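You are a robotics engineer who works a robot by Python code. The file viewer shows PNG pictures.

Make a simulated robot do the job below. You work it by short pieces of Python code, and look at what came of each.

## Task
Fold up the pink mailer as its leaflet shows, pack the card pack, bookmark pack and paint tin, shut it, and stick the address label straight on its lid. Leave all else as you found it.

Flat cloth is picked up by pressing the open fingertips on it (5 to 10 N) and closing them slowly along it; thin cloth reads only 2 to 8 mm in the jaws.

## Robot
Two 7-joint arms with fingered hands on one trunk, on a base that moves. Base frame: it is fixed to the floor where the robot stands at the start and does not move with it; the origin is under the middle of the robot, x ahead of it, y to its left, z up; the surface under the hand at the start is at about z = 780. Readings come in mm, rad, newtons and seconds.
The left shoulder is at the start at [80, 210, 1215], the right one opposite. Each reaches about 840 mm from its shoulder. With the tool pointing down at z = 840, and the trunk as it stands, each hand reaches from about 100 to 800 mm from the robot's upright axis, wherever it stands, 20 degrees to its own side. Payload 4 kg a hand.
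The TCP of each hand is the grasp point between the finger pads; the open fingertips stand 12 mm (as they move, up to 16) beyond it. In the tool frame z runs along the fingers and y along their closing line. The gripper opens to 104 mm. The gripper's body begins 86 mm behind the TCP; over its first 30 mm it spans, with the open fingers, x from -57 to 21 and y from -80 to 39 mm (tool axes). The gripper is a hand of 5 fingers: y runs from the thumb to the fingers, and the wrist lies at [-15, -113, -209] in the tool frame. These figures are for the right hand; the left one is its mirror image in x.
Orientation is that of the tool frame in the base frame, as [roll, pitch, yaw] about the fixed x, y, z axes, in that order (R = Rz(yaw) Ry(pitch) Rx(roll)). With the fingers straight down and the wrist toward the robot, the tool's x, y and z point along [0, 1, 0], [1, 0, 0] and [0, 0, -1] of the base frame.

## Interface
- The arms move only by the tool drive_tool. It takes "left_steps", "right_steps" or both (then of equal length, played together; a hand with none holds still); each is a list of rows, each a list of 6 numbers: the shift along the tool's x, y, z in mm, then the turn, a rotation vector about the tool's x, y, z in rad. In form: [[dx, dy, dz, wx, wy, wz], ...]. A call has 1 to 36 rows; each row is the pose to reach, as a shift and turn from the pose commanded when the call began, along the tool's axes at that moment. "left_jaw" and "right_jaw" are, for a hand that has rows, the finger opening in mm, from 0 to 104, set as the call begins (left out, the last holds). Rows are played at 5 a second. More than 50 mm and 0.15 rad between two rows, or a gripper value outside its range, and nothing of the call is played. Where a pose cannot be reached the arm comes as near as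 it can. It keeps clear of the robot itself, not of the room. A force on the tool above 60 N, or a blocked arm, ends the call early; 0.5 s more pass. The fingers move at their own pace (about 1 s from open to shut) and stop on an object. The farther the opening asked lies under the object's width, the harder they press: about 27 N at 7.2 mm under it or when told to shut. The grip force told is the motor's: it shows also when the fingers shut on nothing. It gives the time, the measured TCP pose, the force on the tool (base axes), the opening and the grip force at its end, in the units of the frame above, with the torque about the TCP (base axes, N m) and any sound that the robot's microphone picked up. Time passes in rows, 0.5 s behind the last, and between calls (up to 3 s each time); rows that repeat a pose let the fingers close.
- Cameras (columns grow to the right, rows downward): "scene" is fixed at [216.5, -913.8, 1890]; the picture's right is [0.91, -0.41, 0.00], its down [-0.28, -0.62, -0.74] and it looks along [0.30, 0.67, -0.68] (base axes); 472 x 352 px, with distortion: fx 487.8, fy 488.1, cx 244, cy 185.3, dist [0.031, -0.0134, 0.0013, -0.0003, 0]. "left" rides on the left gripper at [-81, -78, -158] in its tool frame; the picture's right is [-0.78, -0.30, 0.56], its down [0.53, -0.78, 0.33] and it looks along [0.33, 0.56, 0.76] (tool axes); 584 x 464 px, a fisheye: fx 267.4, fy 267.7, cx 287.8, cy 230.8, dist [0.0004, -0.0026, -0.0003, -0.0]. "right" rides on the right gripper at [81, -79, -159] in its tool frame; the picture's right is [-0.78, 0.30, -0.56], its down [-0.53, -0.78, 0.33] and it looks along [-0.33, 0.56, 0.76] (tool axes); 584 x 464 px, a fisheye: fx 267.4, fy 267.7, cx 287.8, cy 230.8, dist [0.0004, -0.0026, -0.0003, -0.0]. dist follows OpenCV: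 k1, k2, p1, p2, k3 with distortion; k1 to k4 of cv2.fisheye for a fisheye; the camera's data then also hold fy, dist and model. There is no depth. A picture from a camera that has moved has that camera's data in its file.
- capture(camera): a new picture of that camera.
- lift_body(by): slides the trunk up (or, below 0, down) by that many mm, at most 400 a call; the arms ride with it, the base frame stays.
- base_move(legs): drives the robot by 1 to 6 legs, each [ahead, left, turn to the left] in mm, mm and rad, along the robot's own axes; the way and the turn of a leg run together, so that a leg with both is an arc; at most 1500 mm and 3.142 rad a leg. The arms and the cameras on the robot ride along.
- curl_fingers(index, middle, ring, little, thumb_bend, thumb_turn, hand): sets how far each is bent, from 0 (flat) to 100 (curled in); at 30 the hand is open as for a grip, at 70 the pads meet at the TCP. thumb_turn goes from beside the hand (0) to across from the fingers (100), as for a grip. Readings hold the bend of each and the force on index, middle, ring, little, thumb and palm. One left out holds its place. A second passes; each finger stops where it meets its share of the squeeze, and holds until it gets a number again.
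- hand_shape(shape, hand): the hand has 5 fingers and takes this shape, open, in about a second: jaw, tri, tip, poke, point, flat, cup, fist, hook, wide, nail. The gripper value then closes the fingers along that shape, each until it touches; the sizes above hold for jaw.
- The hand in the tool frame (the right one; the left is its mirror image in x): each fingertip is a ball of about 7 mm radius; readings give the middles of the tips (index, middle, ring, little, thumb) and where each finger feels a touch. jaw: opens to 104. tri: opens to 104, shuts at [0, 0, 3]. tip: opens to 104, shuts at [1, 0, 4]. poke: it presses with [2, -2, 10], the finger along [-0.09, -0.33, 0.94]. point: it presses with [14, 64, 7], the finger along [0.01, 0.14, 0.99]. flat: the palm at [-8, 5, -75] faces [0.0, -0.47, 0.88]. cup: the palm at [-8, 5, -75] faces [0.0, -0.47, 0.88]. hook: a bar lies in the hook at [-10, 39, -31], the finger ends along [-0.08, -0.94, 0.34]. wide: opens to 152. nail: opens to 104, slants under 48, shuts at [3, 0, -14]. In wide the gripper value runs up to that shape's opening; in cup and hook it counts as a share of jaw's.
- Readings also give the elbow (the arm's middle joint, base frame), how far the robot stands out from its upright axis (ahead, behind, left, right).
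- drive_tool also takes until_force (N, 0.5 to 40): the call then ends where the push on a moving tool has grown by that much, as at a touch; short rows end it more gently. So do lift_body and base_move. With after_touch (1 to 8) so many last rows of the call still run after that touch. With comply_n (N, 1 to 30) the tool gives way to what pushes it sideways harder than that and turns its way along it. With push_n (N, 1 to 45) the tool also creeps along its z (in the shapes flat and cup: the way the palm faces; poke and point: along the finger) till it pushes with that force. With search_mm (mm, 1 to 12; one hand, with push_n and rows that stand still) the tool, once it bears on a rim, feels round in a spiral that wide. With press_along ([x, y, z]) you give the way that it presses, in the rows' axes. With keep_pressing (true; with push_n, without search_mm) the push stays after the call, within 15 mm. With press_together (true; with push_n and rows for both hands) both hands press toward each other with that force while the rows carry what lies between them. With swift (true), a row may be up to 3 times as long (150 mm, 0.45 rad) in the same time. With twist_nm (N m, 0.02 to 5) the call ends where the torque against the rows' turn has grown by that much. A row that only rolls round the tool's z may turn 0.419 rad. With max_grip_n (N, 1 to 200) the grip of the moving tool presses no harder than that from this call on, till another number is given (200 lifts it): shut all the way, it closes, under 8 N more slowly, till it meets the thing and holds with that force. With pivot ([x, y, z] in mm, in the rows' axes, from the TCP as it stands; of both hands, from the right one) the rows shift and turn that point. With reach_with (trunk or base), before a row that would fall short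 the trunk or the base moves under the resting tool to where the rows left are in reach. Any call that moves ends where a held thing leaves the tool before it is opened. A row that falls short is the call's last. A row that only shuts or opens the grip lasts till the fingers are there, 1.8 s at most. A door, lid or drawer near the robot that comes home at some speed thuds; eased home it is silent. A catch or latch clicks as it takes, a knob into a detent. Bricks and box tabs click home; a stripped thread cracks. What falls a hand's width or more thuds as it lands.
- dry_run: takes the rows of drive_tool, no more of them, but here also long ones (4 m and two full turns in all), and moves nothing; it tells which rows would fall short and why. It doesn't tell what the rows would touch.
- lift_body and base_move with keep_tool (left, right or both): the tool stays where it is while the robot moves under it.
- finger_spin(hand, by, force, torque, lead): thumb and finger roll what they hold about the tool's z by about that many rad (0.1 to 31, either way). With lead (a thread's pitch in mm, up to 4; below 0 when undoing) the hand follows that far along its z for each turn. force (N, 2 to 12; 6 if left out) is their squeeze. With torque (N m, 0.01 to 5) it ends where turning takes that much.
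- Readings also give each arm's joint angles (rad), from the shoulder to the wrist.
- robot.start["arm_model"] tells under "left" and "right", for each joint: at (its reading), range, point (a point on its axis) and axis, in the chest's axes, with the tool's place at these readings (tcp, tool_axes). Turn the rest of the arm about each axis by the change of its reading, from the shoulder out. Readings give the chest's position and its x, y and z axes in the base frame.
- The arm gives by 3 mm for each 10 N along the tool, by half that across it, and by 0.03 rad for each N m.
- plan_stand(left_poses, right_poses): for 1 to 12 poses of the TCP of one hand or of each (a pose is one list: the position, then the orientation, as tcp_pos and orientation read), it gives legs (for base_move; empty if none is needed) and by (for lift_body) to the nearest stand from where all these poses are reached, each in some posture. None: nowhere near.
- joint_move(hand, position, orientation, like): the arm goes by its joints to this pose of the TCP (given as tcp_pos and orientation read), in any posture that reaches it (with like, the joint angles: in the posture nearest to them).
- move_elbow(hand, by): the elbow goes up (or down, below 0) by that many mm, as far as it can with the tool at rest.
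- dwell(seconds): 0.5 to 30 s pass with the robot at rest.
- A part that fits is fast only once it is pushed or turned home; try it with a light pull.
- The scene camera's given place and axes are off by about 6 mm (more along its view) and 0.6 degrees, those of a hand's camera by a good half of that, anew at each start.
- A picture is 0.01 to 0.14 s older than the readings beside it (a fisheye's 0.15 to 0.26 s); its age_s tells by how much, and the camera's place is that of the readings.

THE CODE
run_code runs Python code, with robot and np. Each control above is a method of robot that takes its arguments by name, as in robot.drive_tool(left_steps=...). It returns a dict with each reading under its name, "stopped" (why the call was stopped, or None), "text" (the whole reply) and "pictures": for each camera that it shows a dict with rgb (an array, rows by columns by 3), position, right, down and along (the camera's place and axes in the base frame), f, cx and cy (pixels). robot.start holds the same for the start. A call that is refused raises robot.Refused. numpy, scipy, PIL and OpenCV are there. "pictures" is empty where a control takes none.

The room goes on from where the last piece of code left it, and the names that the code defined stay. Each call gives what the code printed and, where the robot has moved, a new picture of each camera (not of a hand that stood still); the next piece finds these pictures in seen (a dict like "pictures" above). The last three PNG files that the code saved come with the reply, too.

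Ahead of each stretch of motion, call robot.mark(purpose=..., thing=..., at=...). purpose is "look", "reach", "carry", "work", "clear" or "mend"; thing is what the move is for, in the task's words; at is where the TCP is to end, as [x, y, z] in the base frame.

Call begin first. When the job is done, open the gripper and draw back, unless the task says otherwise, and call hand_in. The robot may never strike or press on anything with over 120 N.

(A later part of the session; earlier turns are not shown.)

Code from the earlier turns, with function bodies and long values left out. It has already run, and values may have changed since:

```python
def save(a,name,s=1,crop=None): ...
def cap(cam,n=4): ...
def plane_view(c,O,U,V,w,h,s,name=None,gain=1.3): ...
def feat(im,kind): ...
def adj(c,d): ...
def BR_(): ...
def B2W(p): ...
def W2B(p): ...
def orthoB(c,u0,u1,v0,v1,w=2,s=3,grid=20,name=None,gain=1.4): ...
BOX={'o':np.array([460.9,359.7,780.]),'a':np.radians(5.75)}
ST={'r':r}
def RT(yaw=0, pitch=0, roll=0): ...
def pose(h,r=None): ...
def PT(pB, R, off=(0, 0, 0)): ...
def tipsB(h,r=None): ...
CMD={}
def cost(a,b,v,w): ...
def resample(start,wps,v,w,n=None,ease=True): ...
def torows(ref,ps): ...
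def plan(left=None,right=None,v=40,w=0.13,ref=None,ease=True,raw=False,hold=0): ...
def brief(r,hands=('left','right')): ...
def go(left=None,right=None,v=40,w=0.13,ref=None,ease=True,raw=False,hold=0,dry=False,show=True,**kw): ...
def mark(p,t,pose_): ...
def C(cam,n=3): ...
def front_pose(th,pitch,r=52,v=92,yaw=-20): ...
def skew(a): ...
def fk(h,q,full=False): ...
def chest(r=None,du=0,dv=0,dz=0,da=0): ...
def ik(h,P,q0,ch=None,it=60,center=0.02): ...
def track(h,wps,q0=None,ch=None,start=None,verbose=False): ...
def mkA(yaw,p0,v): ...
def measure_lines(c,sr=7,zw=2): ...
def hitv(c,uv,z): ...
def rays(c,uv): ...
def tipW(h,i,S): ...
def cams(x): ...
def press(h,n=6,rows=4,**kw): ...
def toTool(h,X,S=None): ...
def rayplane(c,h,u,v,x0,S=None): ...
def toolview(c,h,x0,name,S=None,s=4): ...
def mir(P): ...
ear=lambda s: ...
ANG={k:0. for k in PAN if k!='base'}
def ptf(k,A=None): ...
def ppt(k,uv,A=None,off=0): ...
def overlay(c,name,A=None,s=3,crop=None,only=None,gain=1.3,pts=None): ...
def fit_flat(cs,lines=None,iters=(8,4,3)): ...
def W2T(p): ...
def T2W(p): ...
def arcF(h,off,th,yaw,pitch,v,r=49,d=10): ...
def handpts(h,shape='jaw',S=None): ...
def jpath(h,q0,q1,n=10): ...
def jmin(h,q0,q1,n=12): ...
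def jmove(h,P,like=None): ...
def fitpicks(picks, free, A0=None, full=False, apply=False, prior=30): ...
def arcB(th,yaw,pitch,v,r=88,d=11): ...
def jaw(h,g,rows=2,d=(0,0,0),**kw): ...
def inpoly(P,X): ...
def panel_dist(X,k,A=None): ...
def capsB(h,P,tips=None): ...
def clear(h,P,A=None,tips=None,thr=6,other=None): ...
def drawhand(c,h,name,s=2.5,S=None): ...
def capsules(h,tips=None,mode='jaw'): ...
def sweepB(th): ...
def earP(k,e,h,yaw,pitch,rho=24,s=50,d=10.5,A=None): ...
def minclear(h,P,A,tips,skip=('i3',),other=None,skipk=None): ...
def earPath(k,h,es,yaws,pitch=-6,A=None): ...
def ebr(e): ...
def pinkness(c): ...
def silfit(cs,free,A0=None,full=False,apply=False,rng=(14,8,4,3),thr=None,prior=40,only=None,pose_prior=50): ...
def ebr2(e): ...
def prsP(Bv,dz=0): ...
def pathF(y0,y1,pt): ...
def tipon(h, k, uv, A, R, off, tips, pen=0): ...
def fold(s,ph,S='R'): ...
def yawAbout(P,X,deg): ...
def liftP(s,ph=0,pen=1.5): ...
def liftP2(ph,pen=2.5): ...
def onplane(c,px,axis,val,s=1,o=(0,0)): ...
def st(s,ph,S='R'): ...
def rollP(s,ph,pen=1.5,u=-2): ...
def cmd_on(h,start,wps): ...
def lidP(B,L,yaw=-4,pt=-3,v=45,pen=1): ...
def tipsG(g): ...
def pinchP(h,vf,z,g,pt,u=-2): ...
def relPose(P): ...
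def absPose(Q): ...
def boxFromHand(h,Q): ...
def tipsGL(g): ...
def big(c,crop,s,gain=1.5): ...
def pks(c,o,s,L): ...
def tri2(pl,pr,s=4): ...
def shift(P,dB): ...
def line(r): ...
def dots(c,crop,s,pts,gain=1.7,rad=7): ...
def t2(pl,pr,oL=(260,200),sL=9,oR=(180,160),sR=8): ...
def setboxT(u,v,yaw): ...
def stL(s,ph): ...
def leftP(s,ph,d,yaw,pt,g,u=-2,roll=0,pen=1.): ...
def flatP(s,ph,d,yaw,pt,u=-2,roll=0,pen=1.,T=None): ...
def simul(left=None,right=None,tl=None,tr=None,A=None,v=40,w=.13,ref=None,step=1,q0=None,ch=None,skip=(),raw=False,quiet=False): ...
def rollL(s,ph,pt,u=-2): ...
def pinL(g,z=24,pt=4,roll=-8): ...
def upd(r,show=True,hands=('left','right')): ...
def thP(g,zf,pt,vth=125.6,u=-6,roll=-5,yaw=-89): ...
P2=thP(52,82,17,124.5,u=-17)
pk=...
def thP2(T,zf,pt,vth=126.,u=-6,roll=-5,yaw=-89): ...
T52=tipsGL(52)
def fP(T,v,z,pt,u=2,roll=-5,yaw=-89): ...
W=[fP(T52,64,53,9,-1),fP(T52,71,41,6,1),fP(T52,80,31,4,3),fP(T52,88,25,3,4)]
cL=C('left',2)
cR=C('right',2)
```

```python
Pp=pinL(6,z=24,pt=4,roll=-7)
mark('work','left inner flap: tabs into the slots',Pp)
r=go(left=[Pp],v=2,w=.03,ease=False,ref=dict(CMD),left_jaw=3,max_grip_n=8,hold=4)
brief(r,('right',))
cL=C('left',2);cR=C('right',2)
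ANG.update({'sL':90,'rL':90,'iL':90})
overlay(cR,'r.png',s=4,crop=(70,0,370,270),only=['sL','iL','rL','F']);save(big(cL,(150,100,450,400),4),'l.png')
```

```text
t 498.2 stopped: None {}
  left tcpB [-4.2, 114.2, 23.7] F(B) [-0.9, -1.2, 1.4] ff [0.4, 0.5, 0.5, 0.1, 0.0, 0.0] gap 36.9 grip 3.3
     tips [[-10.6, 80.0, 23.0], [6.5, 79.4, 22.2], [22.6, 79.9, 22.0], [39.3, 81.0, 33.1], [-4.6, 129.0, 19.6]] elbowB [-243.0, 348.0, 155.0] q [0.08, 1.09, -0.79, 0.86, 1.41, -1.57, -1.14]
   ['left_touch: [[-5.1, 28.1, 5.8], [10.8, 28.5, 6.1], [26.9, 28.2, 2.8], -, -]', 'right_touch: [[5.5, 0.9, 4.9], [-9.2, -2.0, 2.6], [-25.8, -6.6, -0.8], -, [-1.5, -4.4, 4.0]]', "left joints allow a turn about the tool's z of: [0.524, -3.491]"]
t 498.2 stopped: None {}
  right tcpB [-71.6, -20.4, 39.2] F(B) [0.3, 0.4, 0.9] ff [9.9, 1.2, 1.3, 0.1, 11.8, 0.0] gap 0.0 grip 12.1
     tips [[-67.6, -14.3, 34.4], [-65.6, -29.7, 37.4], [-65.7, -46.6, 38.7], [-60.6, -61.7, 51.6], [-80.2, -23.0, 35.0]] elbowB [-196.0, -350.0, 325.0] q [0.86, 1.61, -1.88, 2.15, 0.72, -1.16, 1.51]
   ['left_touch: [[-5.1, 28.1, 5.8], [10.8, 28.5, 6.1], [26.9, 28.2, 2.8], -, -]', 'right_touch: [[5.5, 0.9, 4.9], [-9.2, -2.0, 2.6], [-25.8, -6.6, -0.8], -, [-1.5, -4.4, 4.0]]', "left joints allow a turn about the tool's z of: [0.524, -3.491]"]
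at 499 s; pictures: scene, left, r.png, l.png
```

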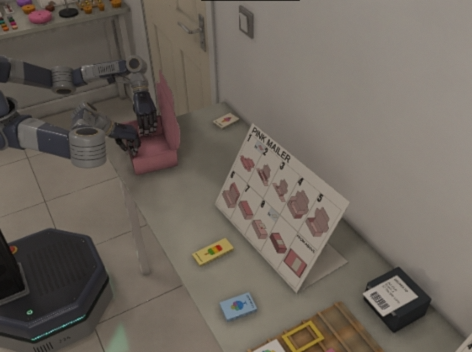

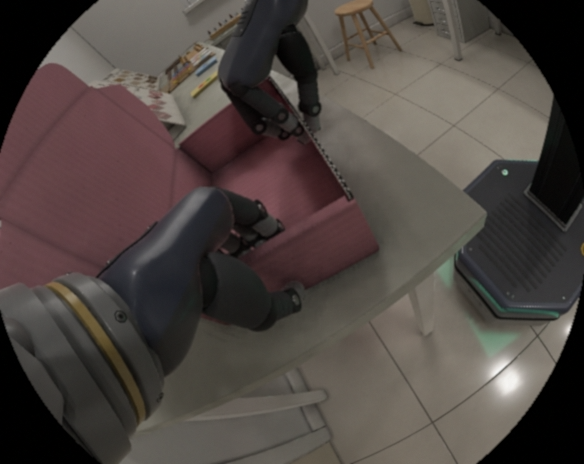

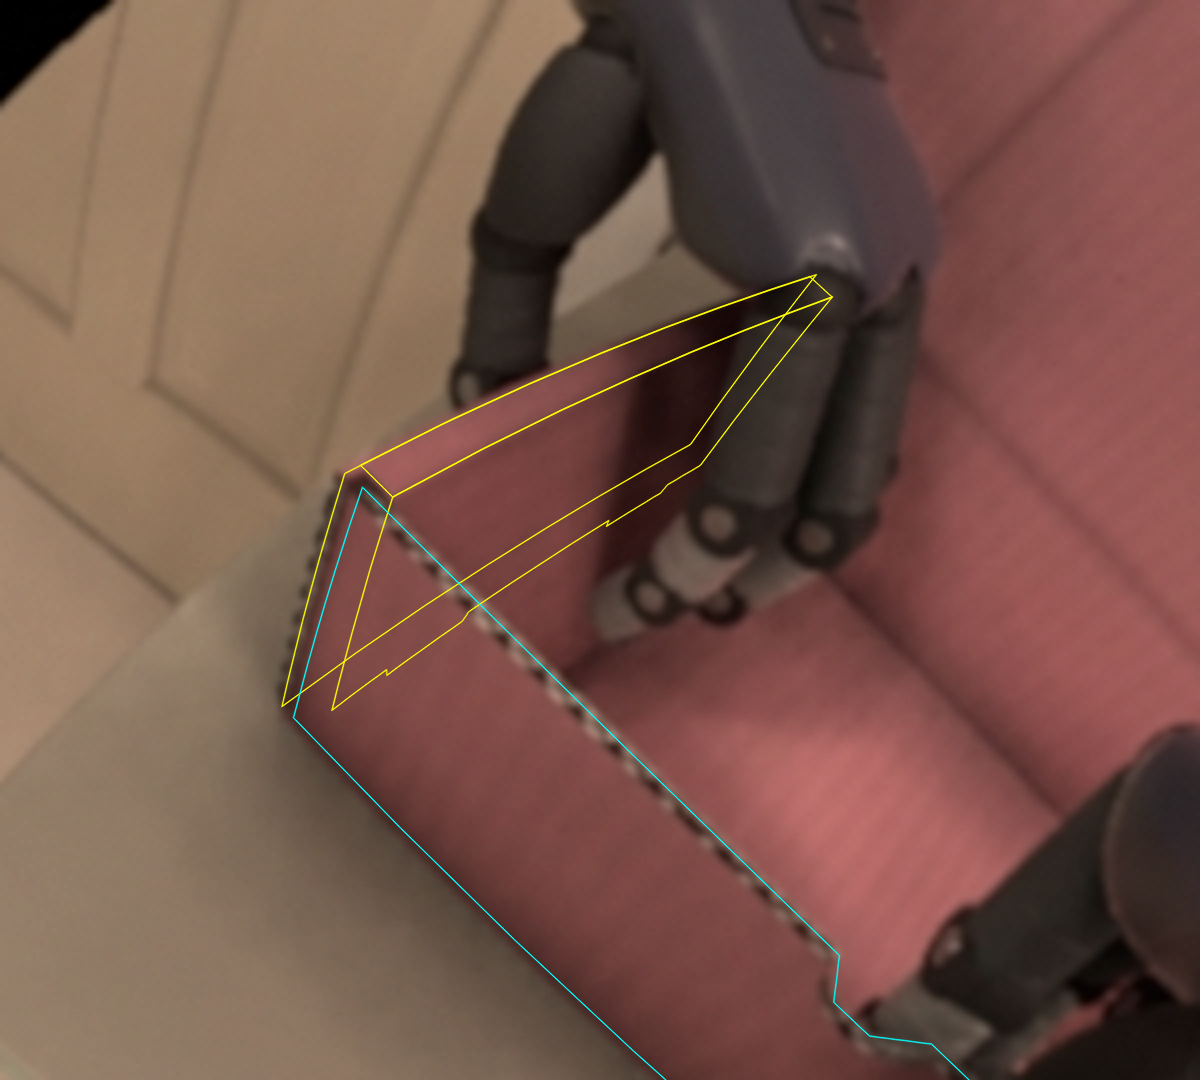

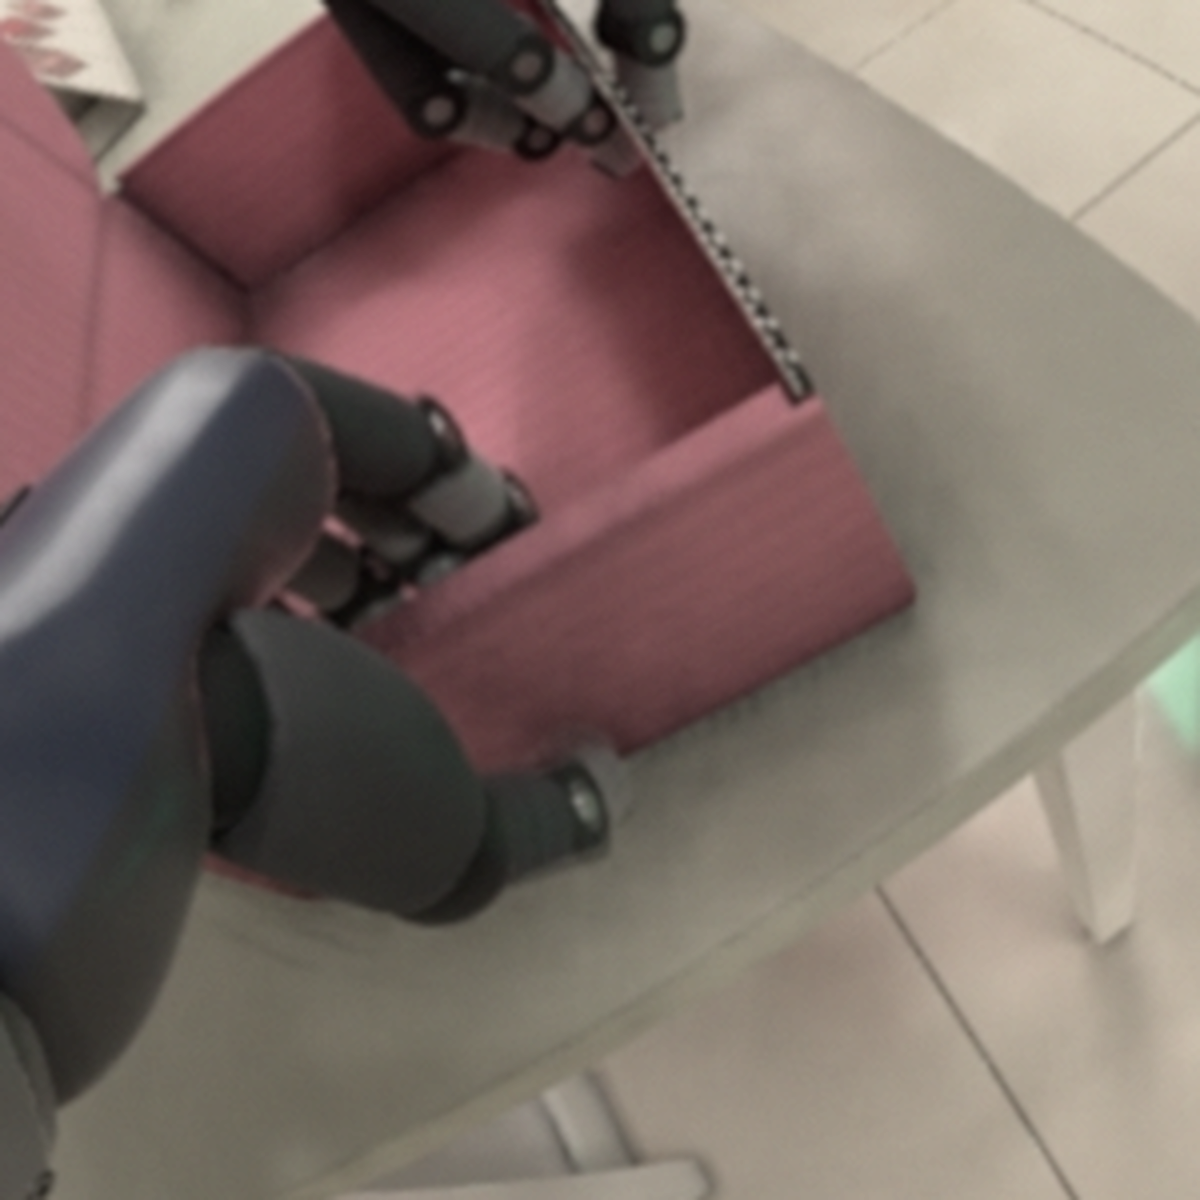

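```python
r=upd(robot.dwell(seconds=2),hands=('left',))
cL=C('left',2);cR=C('right',2)
overlay(cR,'r.png',s=4,crop=(70,0,370,270),only=['sL','iL','rL','F']);save(big(cL,(150,100,450,400),4),'l.png')
```

```text
t 500.8 stopped: None {}
  left tcpB [-4.1, 114.4, 23.4] F(B) [0.3, 0.5, 1.1] ff [3.0, 0.9, 0.4, 0.0, 4.8, 0.0] gap 31.0 grip 7.7
     tips [[-11.0, 85.9, 22.7], [6.5, 83.7, 21.7], [23.0, 85.8, 22.4], [39.4, 75.5, 33.0], [-5.6, 123.1, 21.2]] elbowB [-243.0, 348.0, 155.0] q [0.08, 1.09, -0.79, 0.85, 1.41, -1.57, -1.14]
   ['left_touch: [[-6.8, 22.9, 4.2], [11.1, 23.9, 5.2], -, -, [-0.6, -2.3, 1.8]]', 'right_touch: [[5.9, 1.5, 4.6], [-9.8, -2.1, 2.1], [-25.8, -4.7, -1.2], -, [-1.4, -3.1, 3.9]]']
at 501 s; pictures: scene, left, r.png, l.png
```

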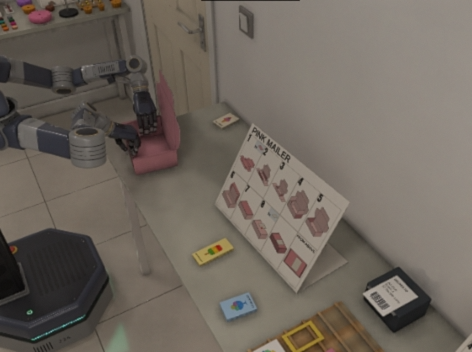

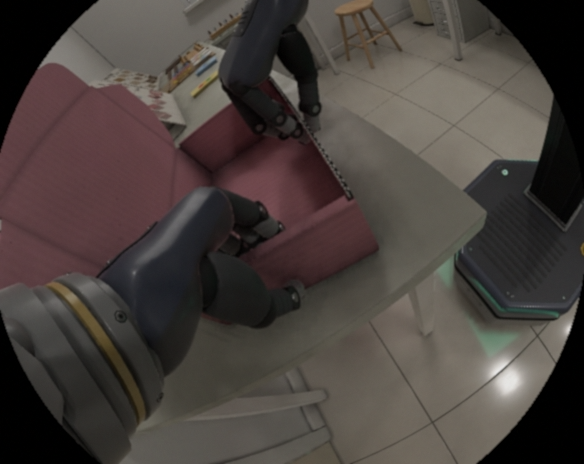

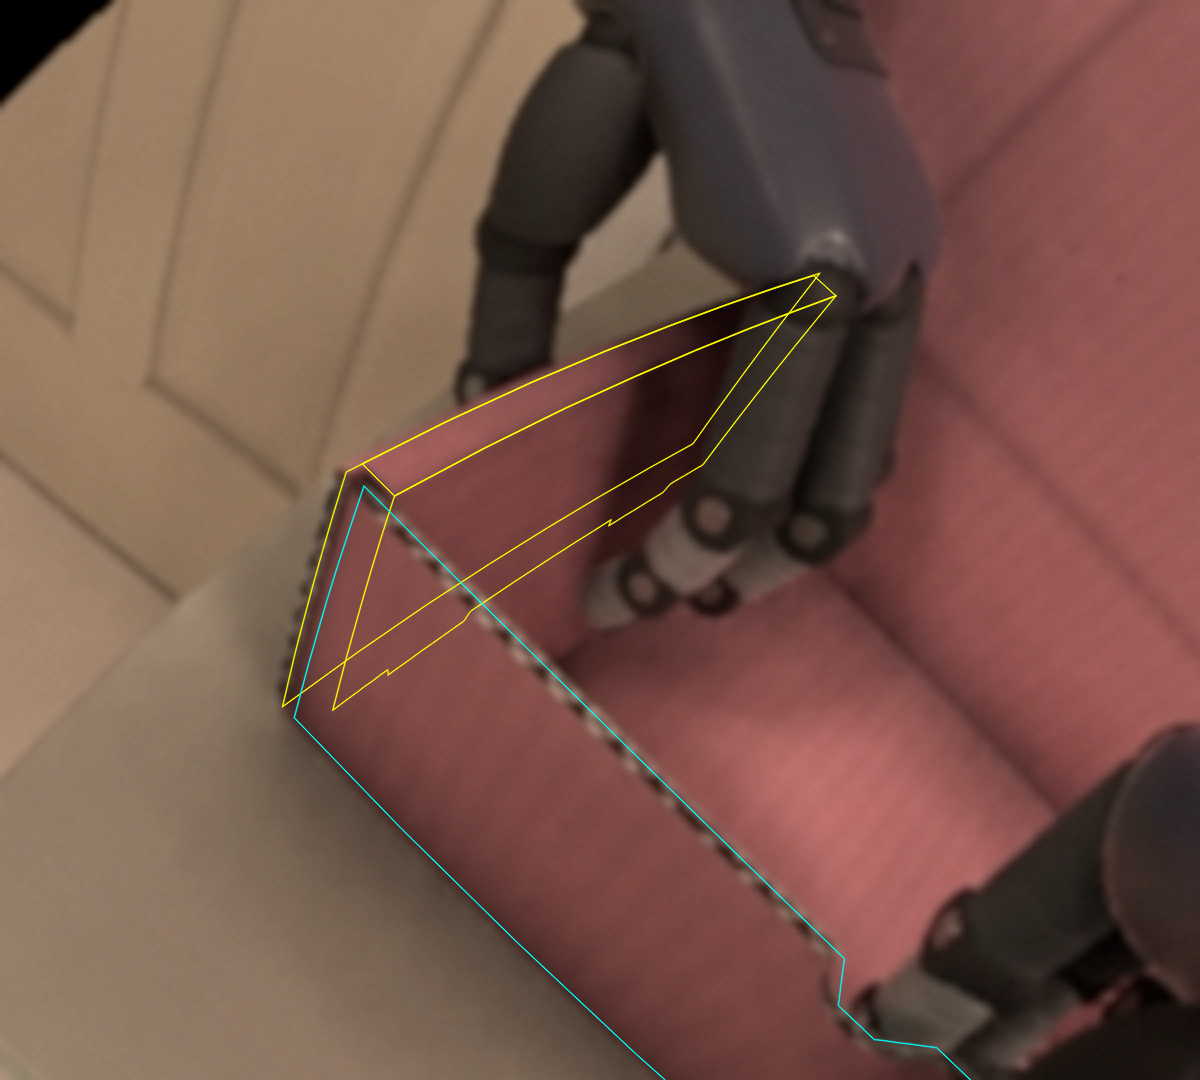

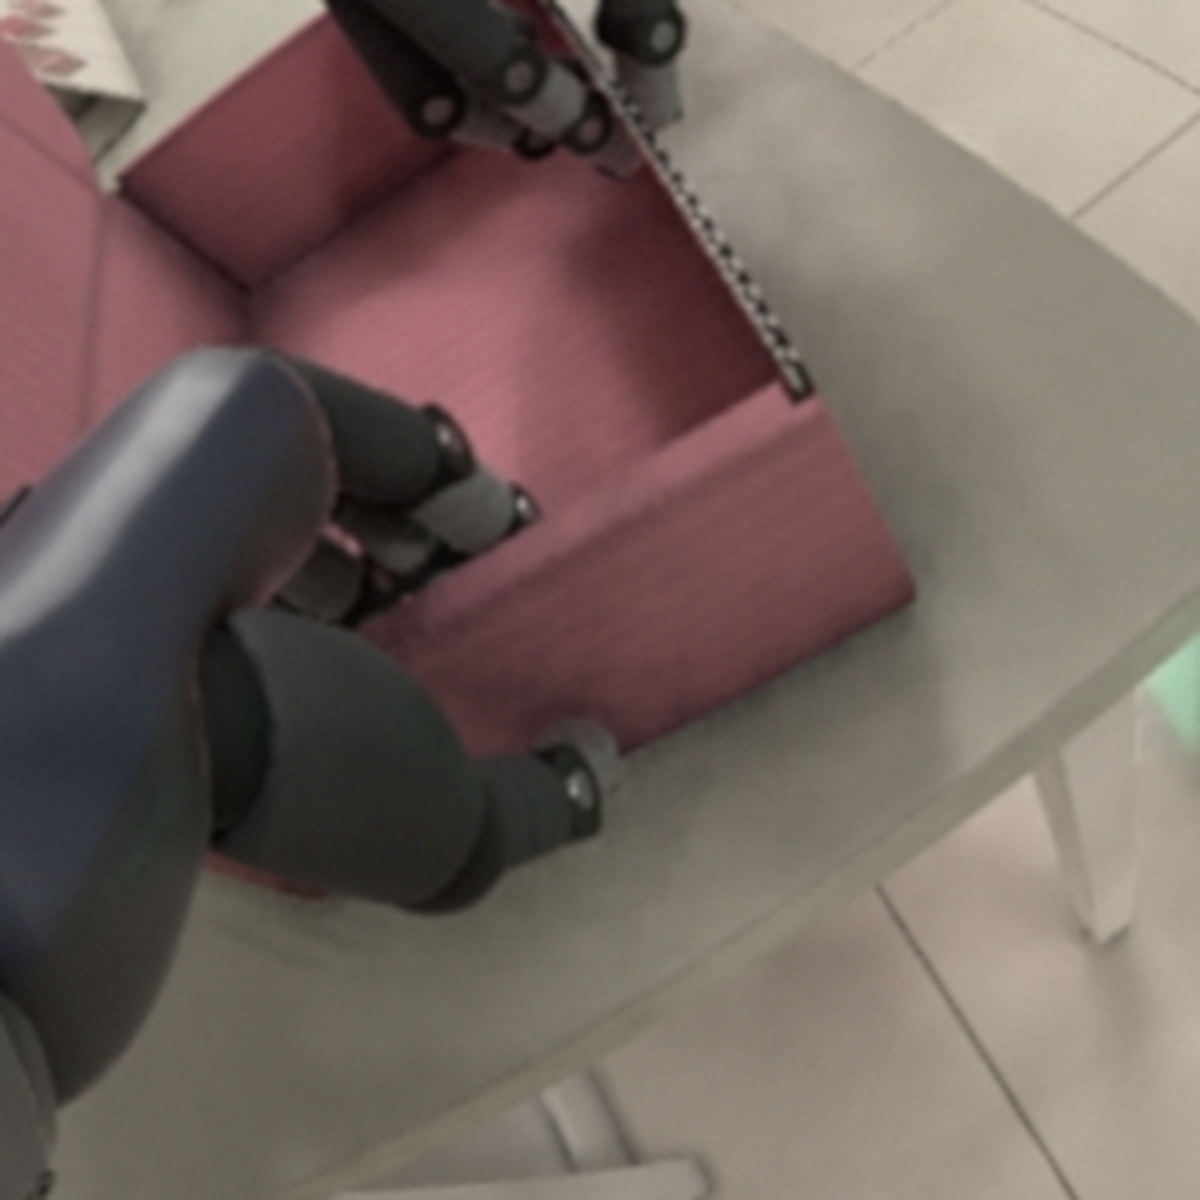

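```python
r=jaw('left',3,rows=6,max_grip_n=16)
cL=C('left',2);cR=C('right',2)
overlay(cR,'r.png',s=4,crop=(70,0,370,270),only=['sL','iL','rL','F']);save(big(cL,(150,100,450,400),4),'l.png')
```

```text
t 502.1 stopped: None {}
  left tcpB [-3.5, 115.6, 23.1] F(B) [-0.1, 1.6, -0.4] ff [5.2, 2.3, 1.3, 0.0, 10.8, 0.1] gap 30.3 grip 15.9
     tips [[-9.7, 88.4, 22.6], [6.9, 86.8, 21.0], [23.4, 87.6, 21.4], [40.0, 76.7, 32.7], [-3.8, 123.1, 21.7]] elbowB [-243.0, 348.0, 159.0] q [0.08, 1.09, -0.79, 0.85, 1.41, -1.57, -1.14]
   ['left_touch: [[-5.3, 22.8, 4.6], [11.0, 22.9, 6.0], [27.5, 23.1, 0.7], -, [0.4, -2.7, 1.2]]', 'right_touch: [[6.0, 1.1, 4.7], [-9.1, -2.3, 2.1], [-26.1, -5.2, -1.4], -, [-1.4, -3.6, 3.9]]', "left joints allow a turn about the tool's z of: [0.524, -3.491]"]
at 502 s; pictures: scene, r.png, l.png
```

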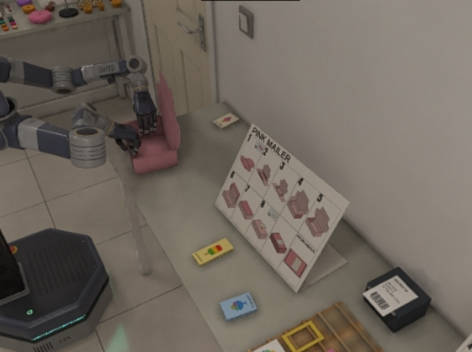

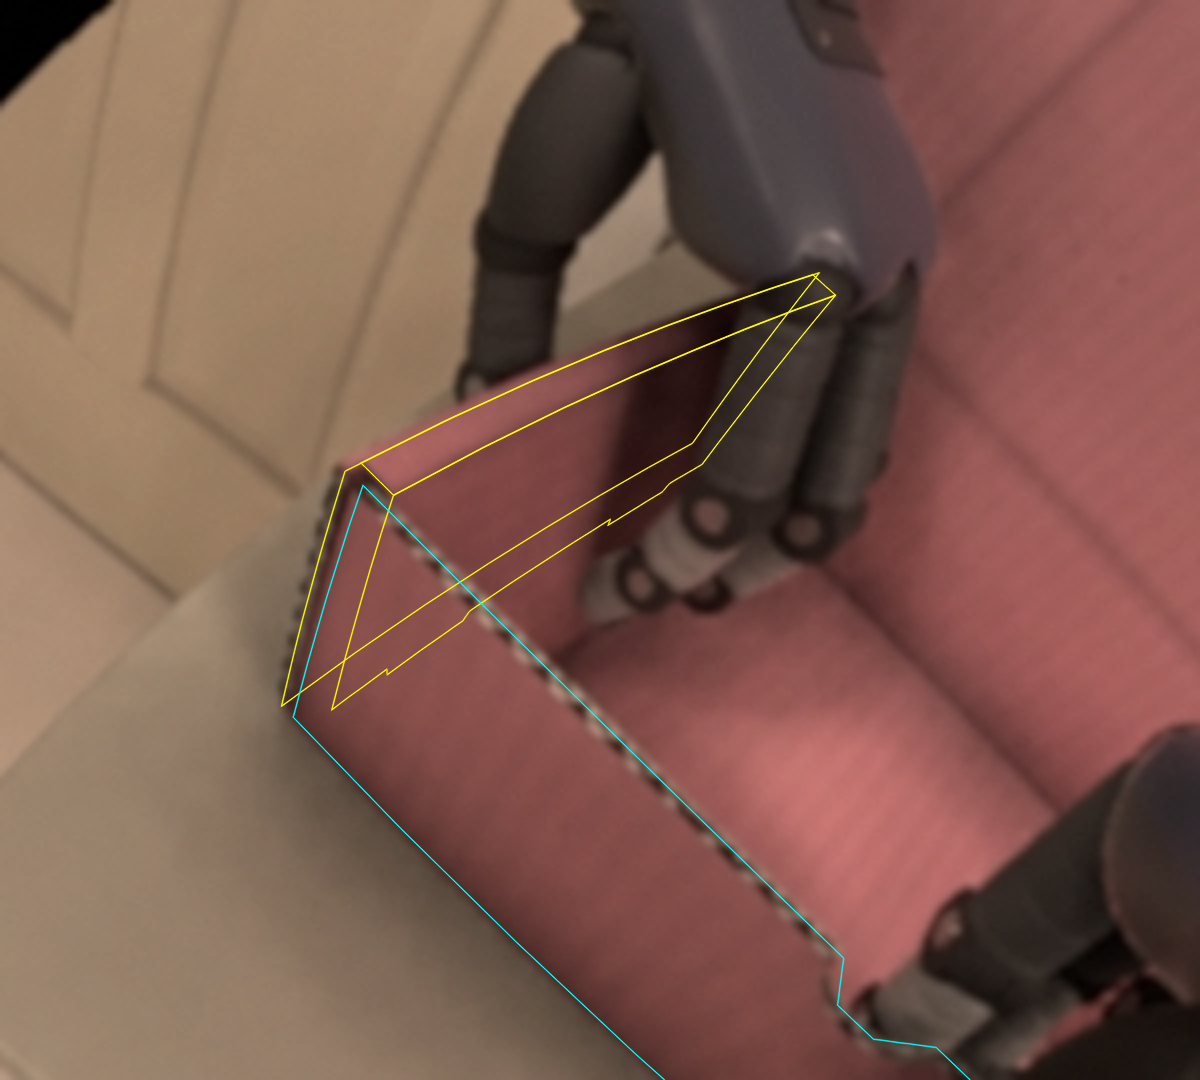

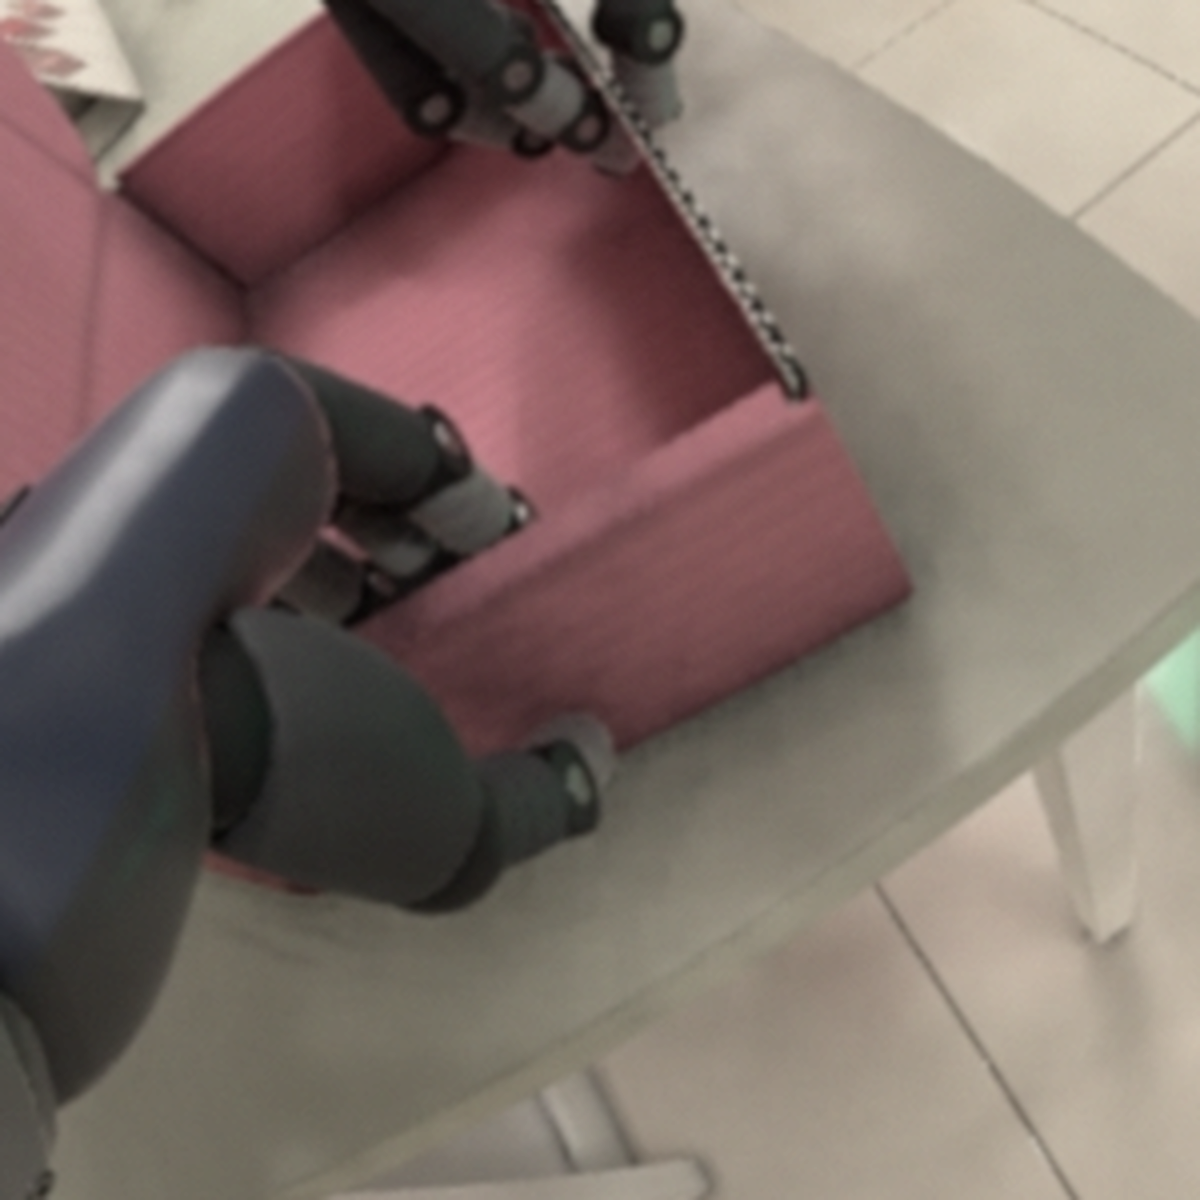

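```python
r=jaw('left',3,rows=7,max_grip_n=200)
cL=C('left',2);cR=C('right',2)
overlay(cR,'r.png',s=4,crop=(70,0,370,270),only=['sL','iL','rL','F']);save(big(cL,(150,100,450,400),4),'l.png')
```

```text
t 503.8 stopped: None {}
  left tcpB [-3.7, 115.5, 23.7] F(B) [1.9, 4.3, 0.4] ff [9.3, 3.1, 1.8, 0.0, 18.7, 0.1] gap 23.9 grip 27.1
     tips [[-9.2, 93.5, 22.7], [7.4, 92.4, 22.2], [24.9, 91.4, 22.6], [39.7, 78.2, 33.6], [-4.1, 119.5, 23.1]] elbowB [-243.0, 348.0, 159.0] q [0.08, 1.09, -0.79, 0.85, 1.41, -1.57, -1.14]
   ['left_touch: [[-4.4, 17.9, 3.0], [10.8, 17.0, 3.2], [27.8, 18.1, 0.3], -, [0.5, 0.5, -0.4]]', 'right_touch: [[5.6, 1.9, 5.1], [-9.1, -1.9, 1.3], [-24.9, -6.0, -1.0], -, [-1.1, -2.9, 4.5]]', "left joints allow a turn about the tool's z of: [0.524, -3.491]"]
at 505 s; pictures: scene, left, r.png, l.png
```

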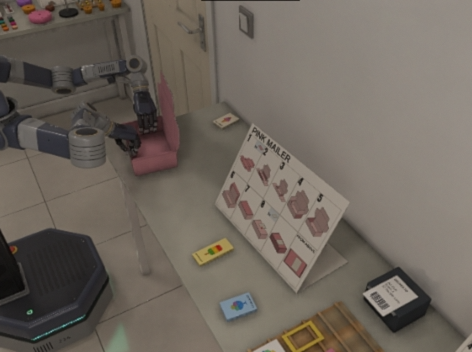

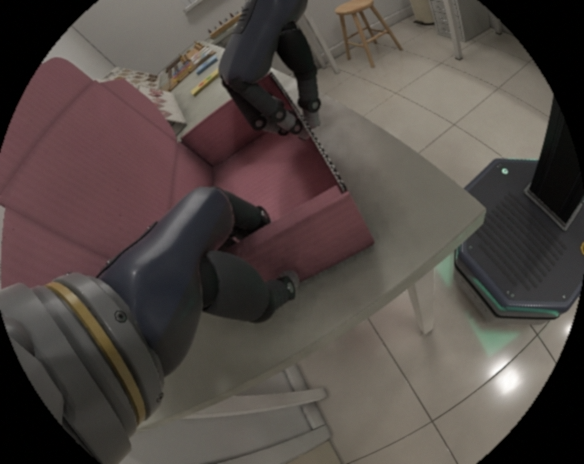

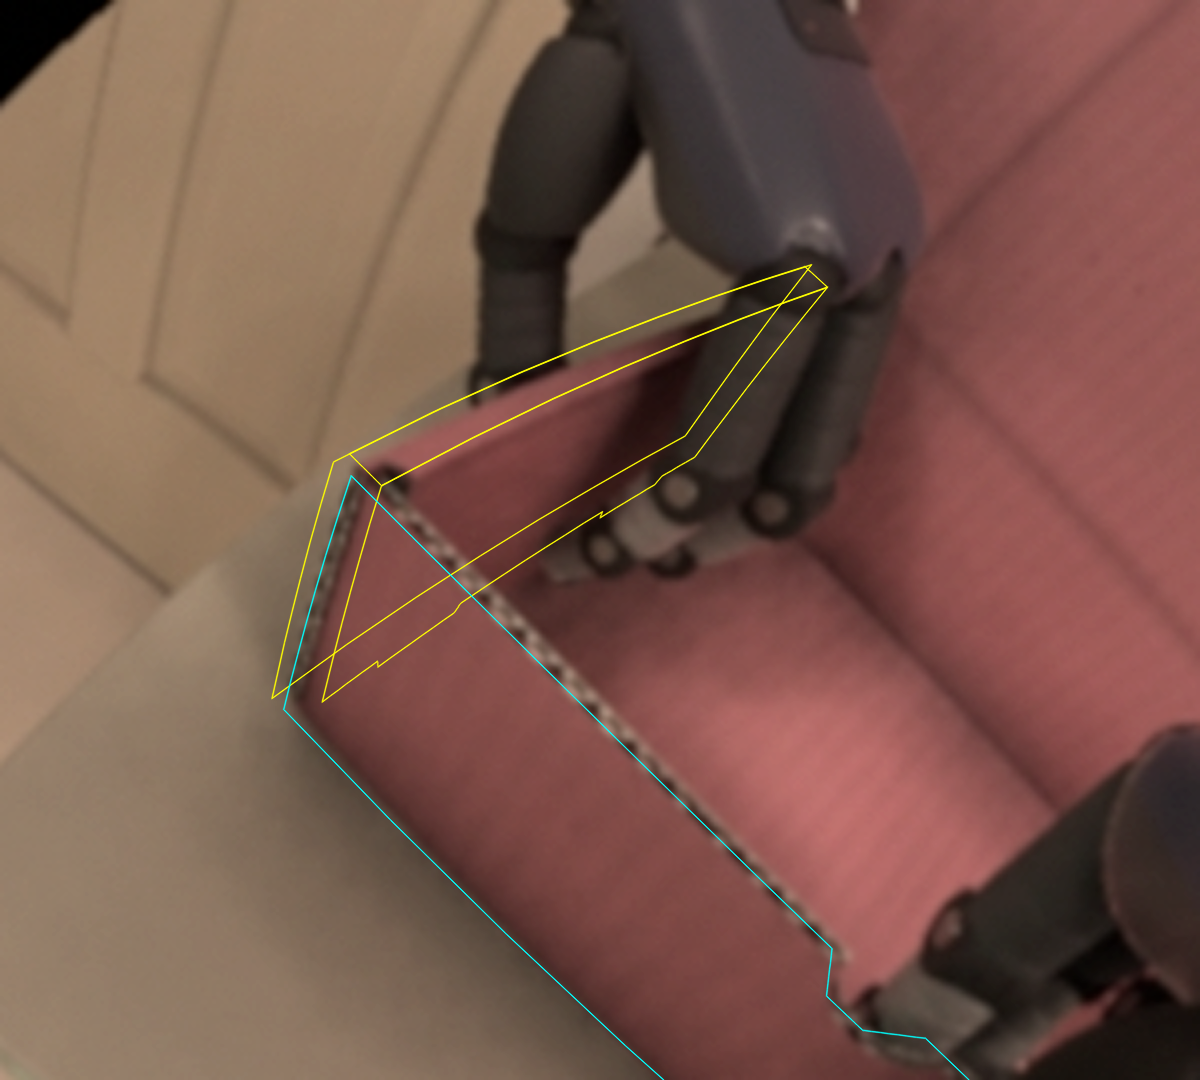

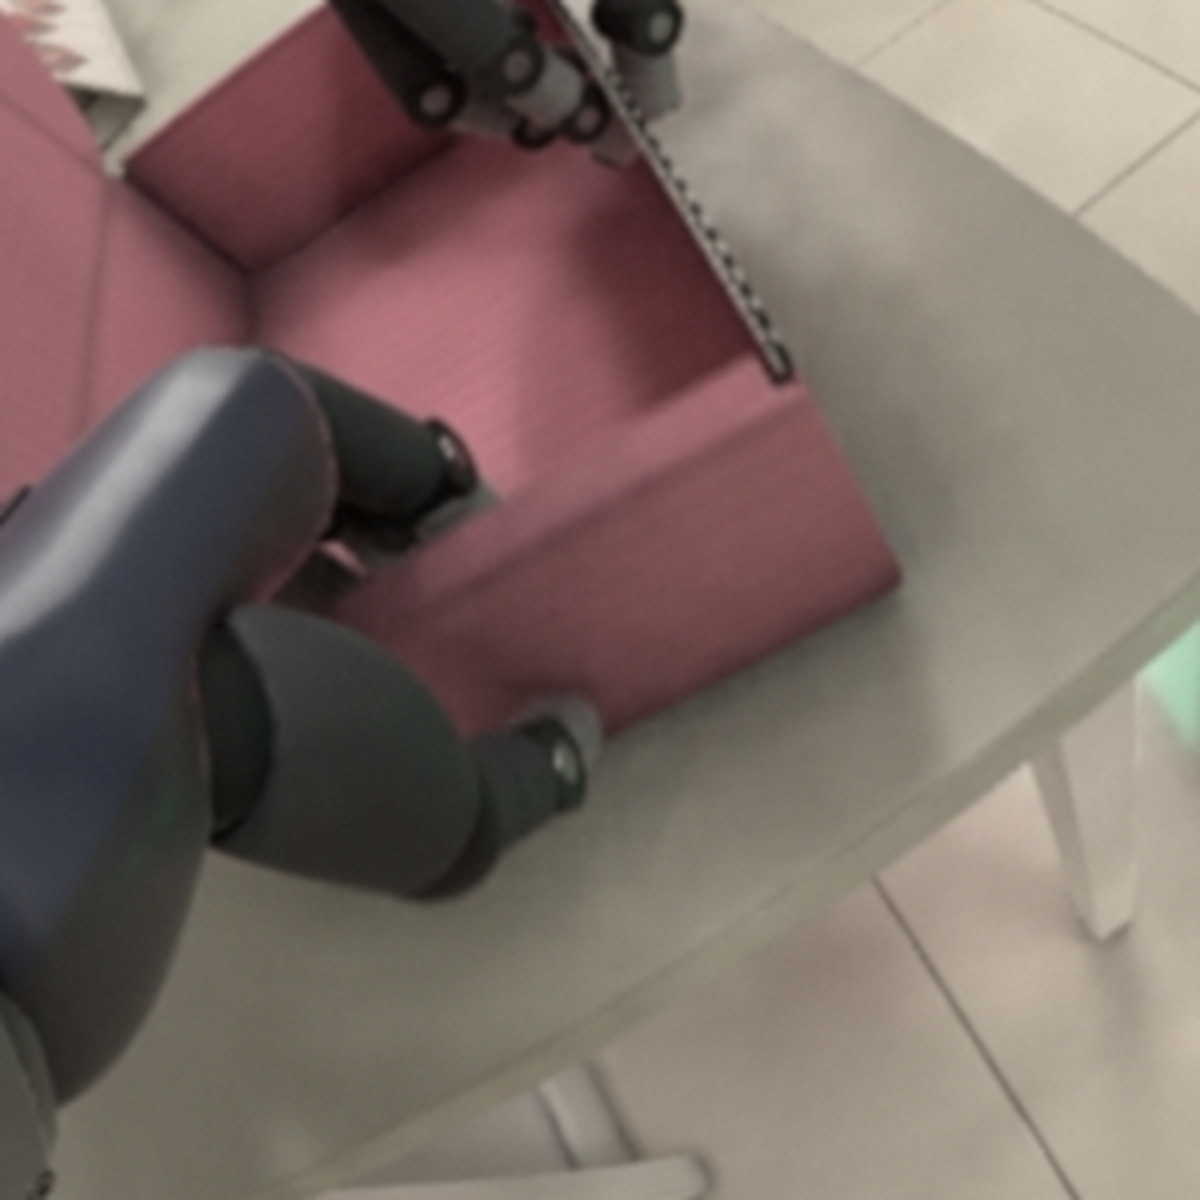

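```python
r=go(left=[shift(CMD['left'],[0,-4,0])],v=1.5,ease=False,ref=dict(CMD),hold=1)
print(r['left_fingertips'],r['left_bend'])
cL=C('left',2);cR=C('right',2)
overlay(cR,'r.png',s=4,crop=(70,0,370,270),only=['sL','iL','rL','F']);save(big(cL,(150,100,450,400),4),'l.png')
```

```text
t 506.0 stopped: None {}
  left tcpB [-2.1, 114.3, 21.9] F(B) [2.9, 9.5, 0.0] ff [6.9, 2.7, 1.7, 0.0, 20.7, 0.0] gap 18.0 grip 27.3
     tips [[-7.4, 95.8, 21.4], [8.7, 94.9, 20.1], [24.7, 94.9, 21.6], [41.3, 77.1, 31.7], [-2.3, 114.9, 22.0]] elbowB [-240.0, 348.0, 158.0] q [0.07, 1.1, -0.79, 0.84, 1.4, -1.57, -1.14]
   ['left_touch: [[-6.8, 13.2, 2.1], [11.4, 13.8, 1.5], [26.7, 15.0, -0.5], -, [-0.1, 4.2, -0.2]]', 'right_touch: [[7.9, 1.1, 5.6], -, -, -, [-1.6, -4.5, 3.5]]', "left joints allow a turn about the tool's z of: [0.524, -2.618]"]
[[-5.2, 18.4, 2.4], [10.9, 19.4, 1.9], [26.6, 19.7, -1.5], [41.9, 38.3, -12.2], [-0.2, -0.6, -0.1]] [63.0, 62.0, 61.0, 48.0, 74.0, 100.0]
at 506 s; pictures: scene, r.png, l.png
```

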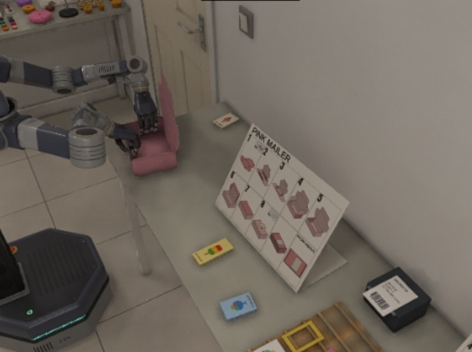

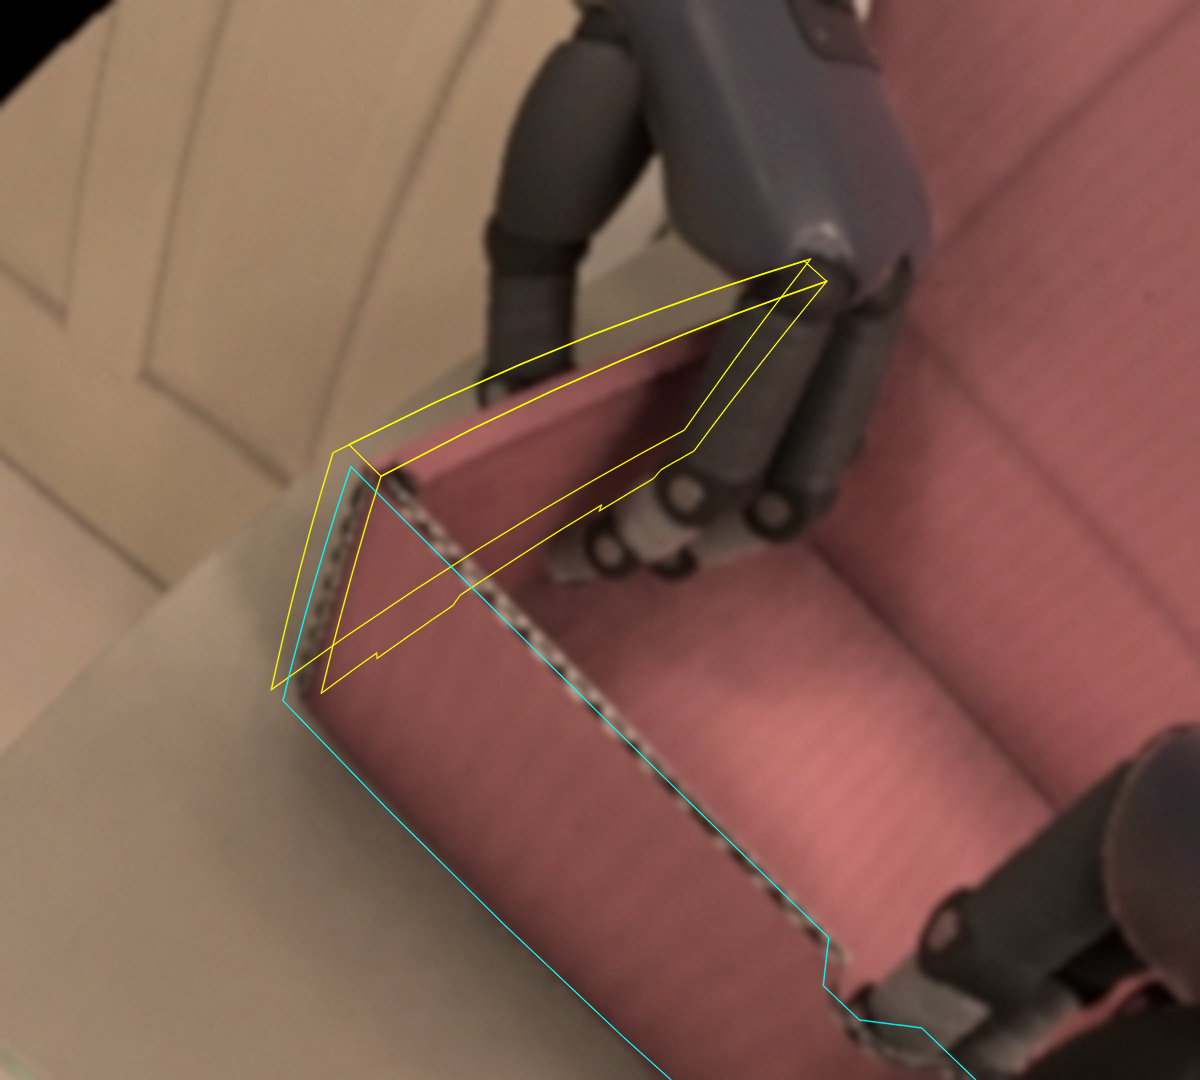

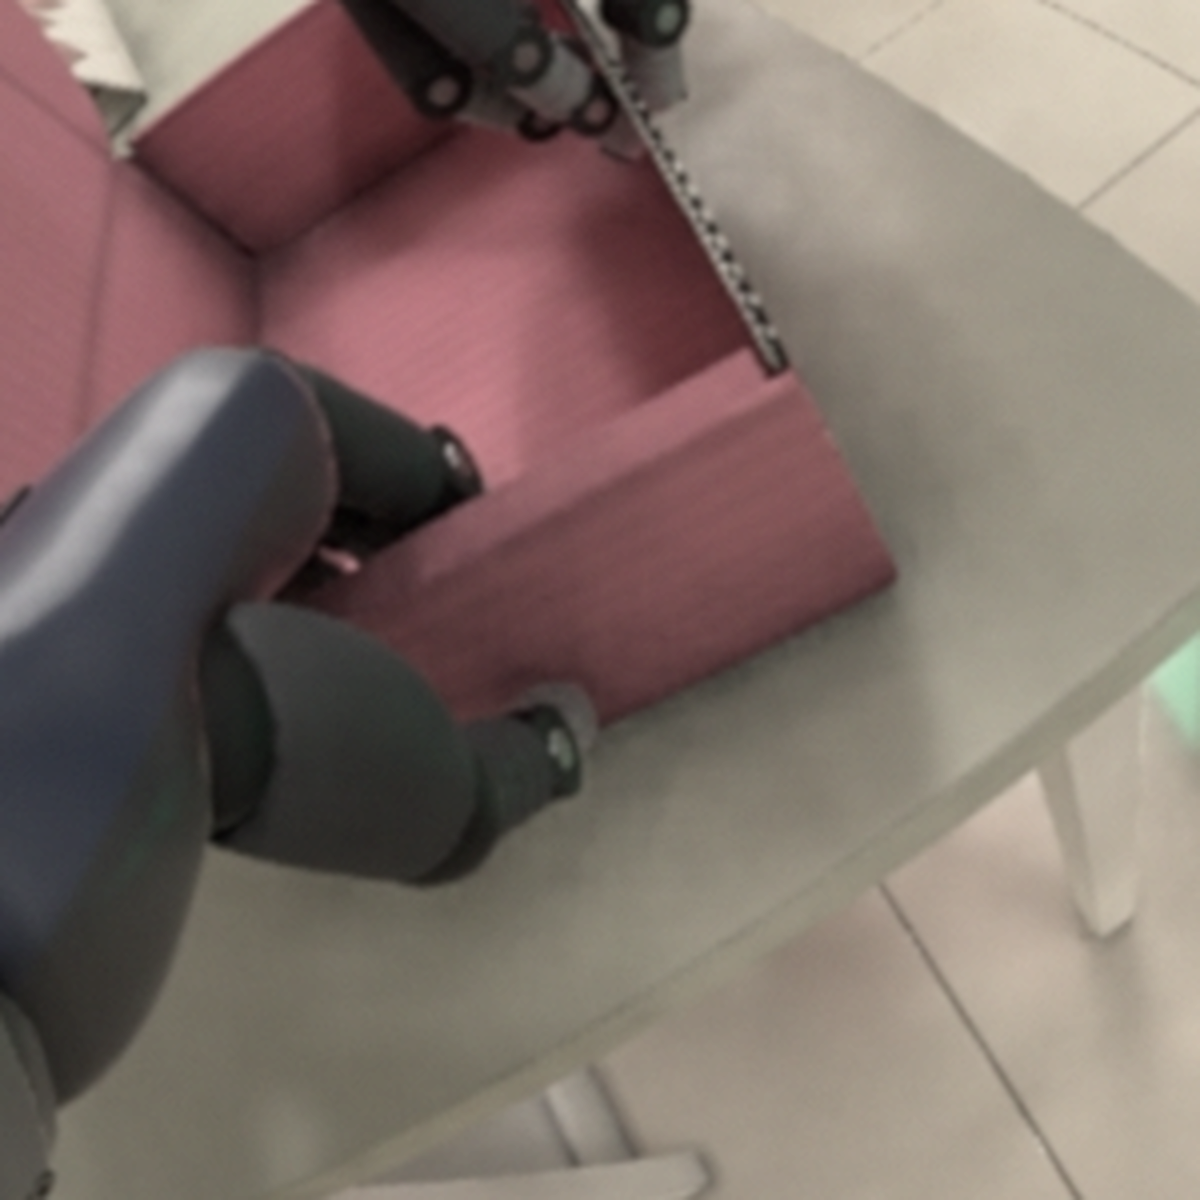

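```python
mark('reach','top strip of the left side wall',PT([-52,104,92],RT(0,26,5),tipsG(26)[0]))
r=go(left=[shift(CMD['left'],[0,4,0])],right=[shift(pose('right'),[0,0,5])],v=3,ease=False,ref={'left':CMD['left']},right_jaw=34,left_jaw=0,max_grip_n=7)
BOX['o']=B2W([0,tipsB('left')[4][1]-124.3,0])
T26=tipsG(26);PRh=PT([-54,107,93],RT(0,26,5),T26[0])
RW=[shift(CMD['right'],[0,3,46]),PT([-55,50,100],RT(3,18,4),T26[0]),PRh]
q,out=simul(None,RW,None,tipsG(34),A={**ANG},v=24,w=.09,ref={'right':CMD['right']})
d=go(right=RW,v=24,w=.09,ref=dict(CMD),dry=True)
```

```text
t 506.8 stopped: None {}
  left tcpB [-4.6, 115.1, 22.8] F(B) [-0.4, 0.4, -0.4] ff [1.6, 0.6, 0.9, 0.1, 3.2, 0.0] gap 17.3 grip 8.8
     tips [[-11.3, 94.8, 21.7], [7.8, 93.6, 21.5], [22.6, 94.0, 21.4], [38.6, 76.6, 32.6], [-5.9, 115.9, 21.4]] elbowB [-243.0, 349.0, 154.0] q [0.08, 1.09, -0.79, 0.85, 1.41, -1.57, -1.14]
  right tcpB [-72.5, -18.5, 43.7] F(B) [-0.3, 0.7, 0.5] ff [0.0, 0.0, 0.0, 0.0, 0.0, 0.1] gap 2.1 grip 0.1
     tips [[-67.1, -11.7, 38.8], [-61.0, -27.1, 42.3], [-63.1, -44.8, 45.5], [-57.0, -58.3, 57.3], [-87.5, -23.1, 38.4]] elbowB [-200.0, -347.0, 326.0] q [0.86, 1.62, -1.86, 2.15, 0.74, -1.17, 1.5]
   ['left_touch: [[-5.9, 15.5, 2.8], [11.8, 15.2, 2.5], [26.7, 15.7, -1.0], -, [-0.9, 5.2, 0.4]]', "left joints allow a turn about the tool's z of: [0.524, -2.618]", "right joints allow a turn about the tool's z of: [1.745, -0.349]"]
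 0 | r [-72, -14, 55] (12, 'F:t3') ik 0 mg 0.41 elb [-201, -349, 307]
 1 | r [-72, -12, 77] (12, 'F:t3') ik 0 mg 0.40 elb [-202, -350, 302]
 2 | r [-72, -7, 91] (19, 'F:t3') ik 0 mg 0.39 elb [-198, -346, 298]
 3 | r [-73, 7, 93] (21, 'F:t3') ik 0 mg 0.36 elb [-186, -332, 287]
 4 | r [-74, 20, 94] (20, 'F:t3') ik 0 mg 0.34 elb [-174, -315, 279]
 5 | r [-75, 33, 96] (21, 'F:t3') ik 0 mg 0.33 elb [-162, -295, 271]
 6 | r [-75, 48, 96] (20, 'F:t3') ik 0 mg 0.31 elb [-149, -270, 262]
 7 | r [-75, 69, 93] (16, 'F:t3') ik 0 mg 0.23 elb [-138, -238, 251]
 8 | r [-74, 91, 89] (9, 'hand') ik 0 mg 0.16 elb [-131, -207, 238]
 9 | r [-74, 101, 87] (5, 'hand') ik 0 mg 0.13 elb [-131, -193, 226]
10 rows: every row is in reach
right fingertips at the last pose, as now bent (base frame): [[437.0, 634.0, 876.0], [433.0, 618.0, 873.0], [428.0, 601.0, 874.0], [423.0, 585.0, 884.0], [392.0, 633.0, 854.0]]
at 507 s; pictures: scene, right
```

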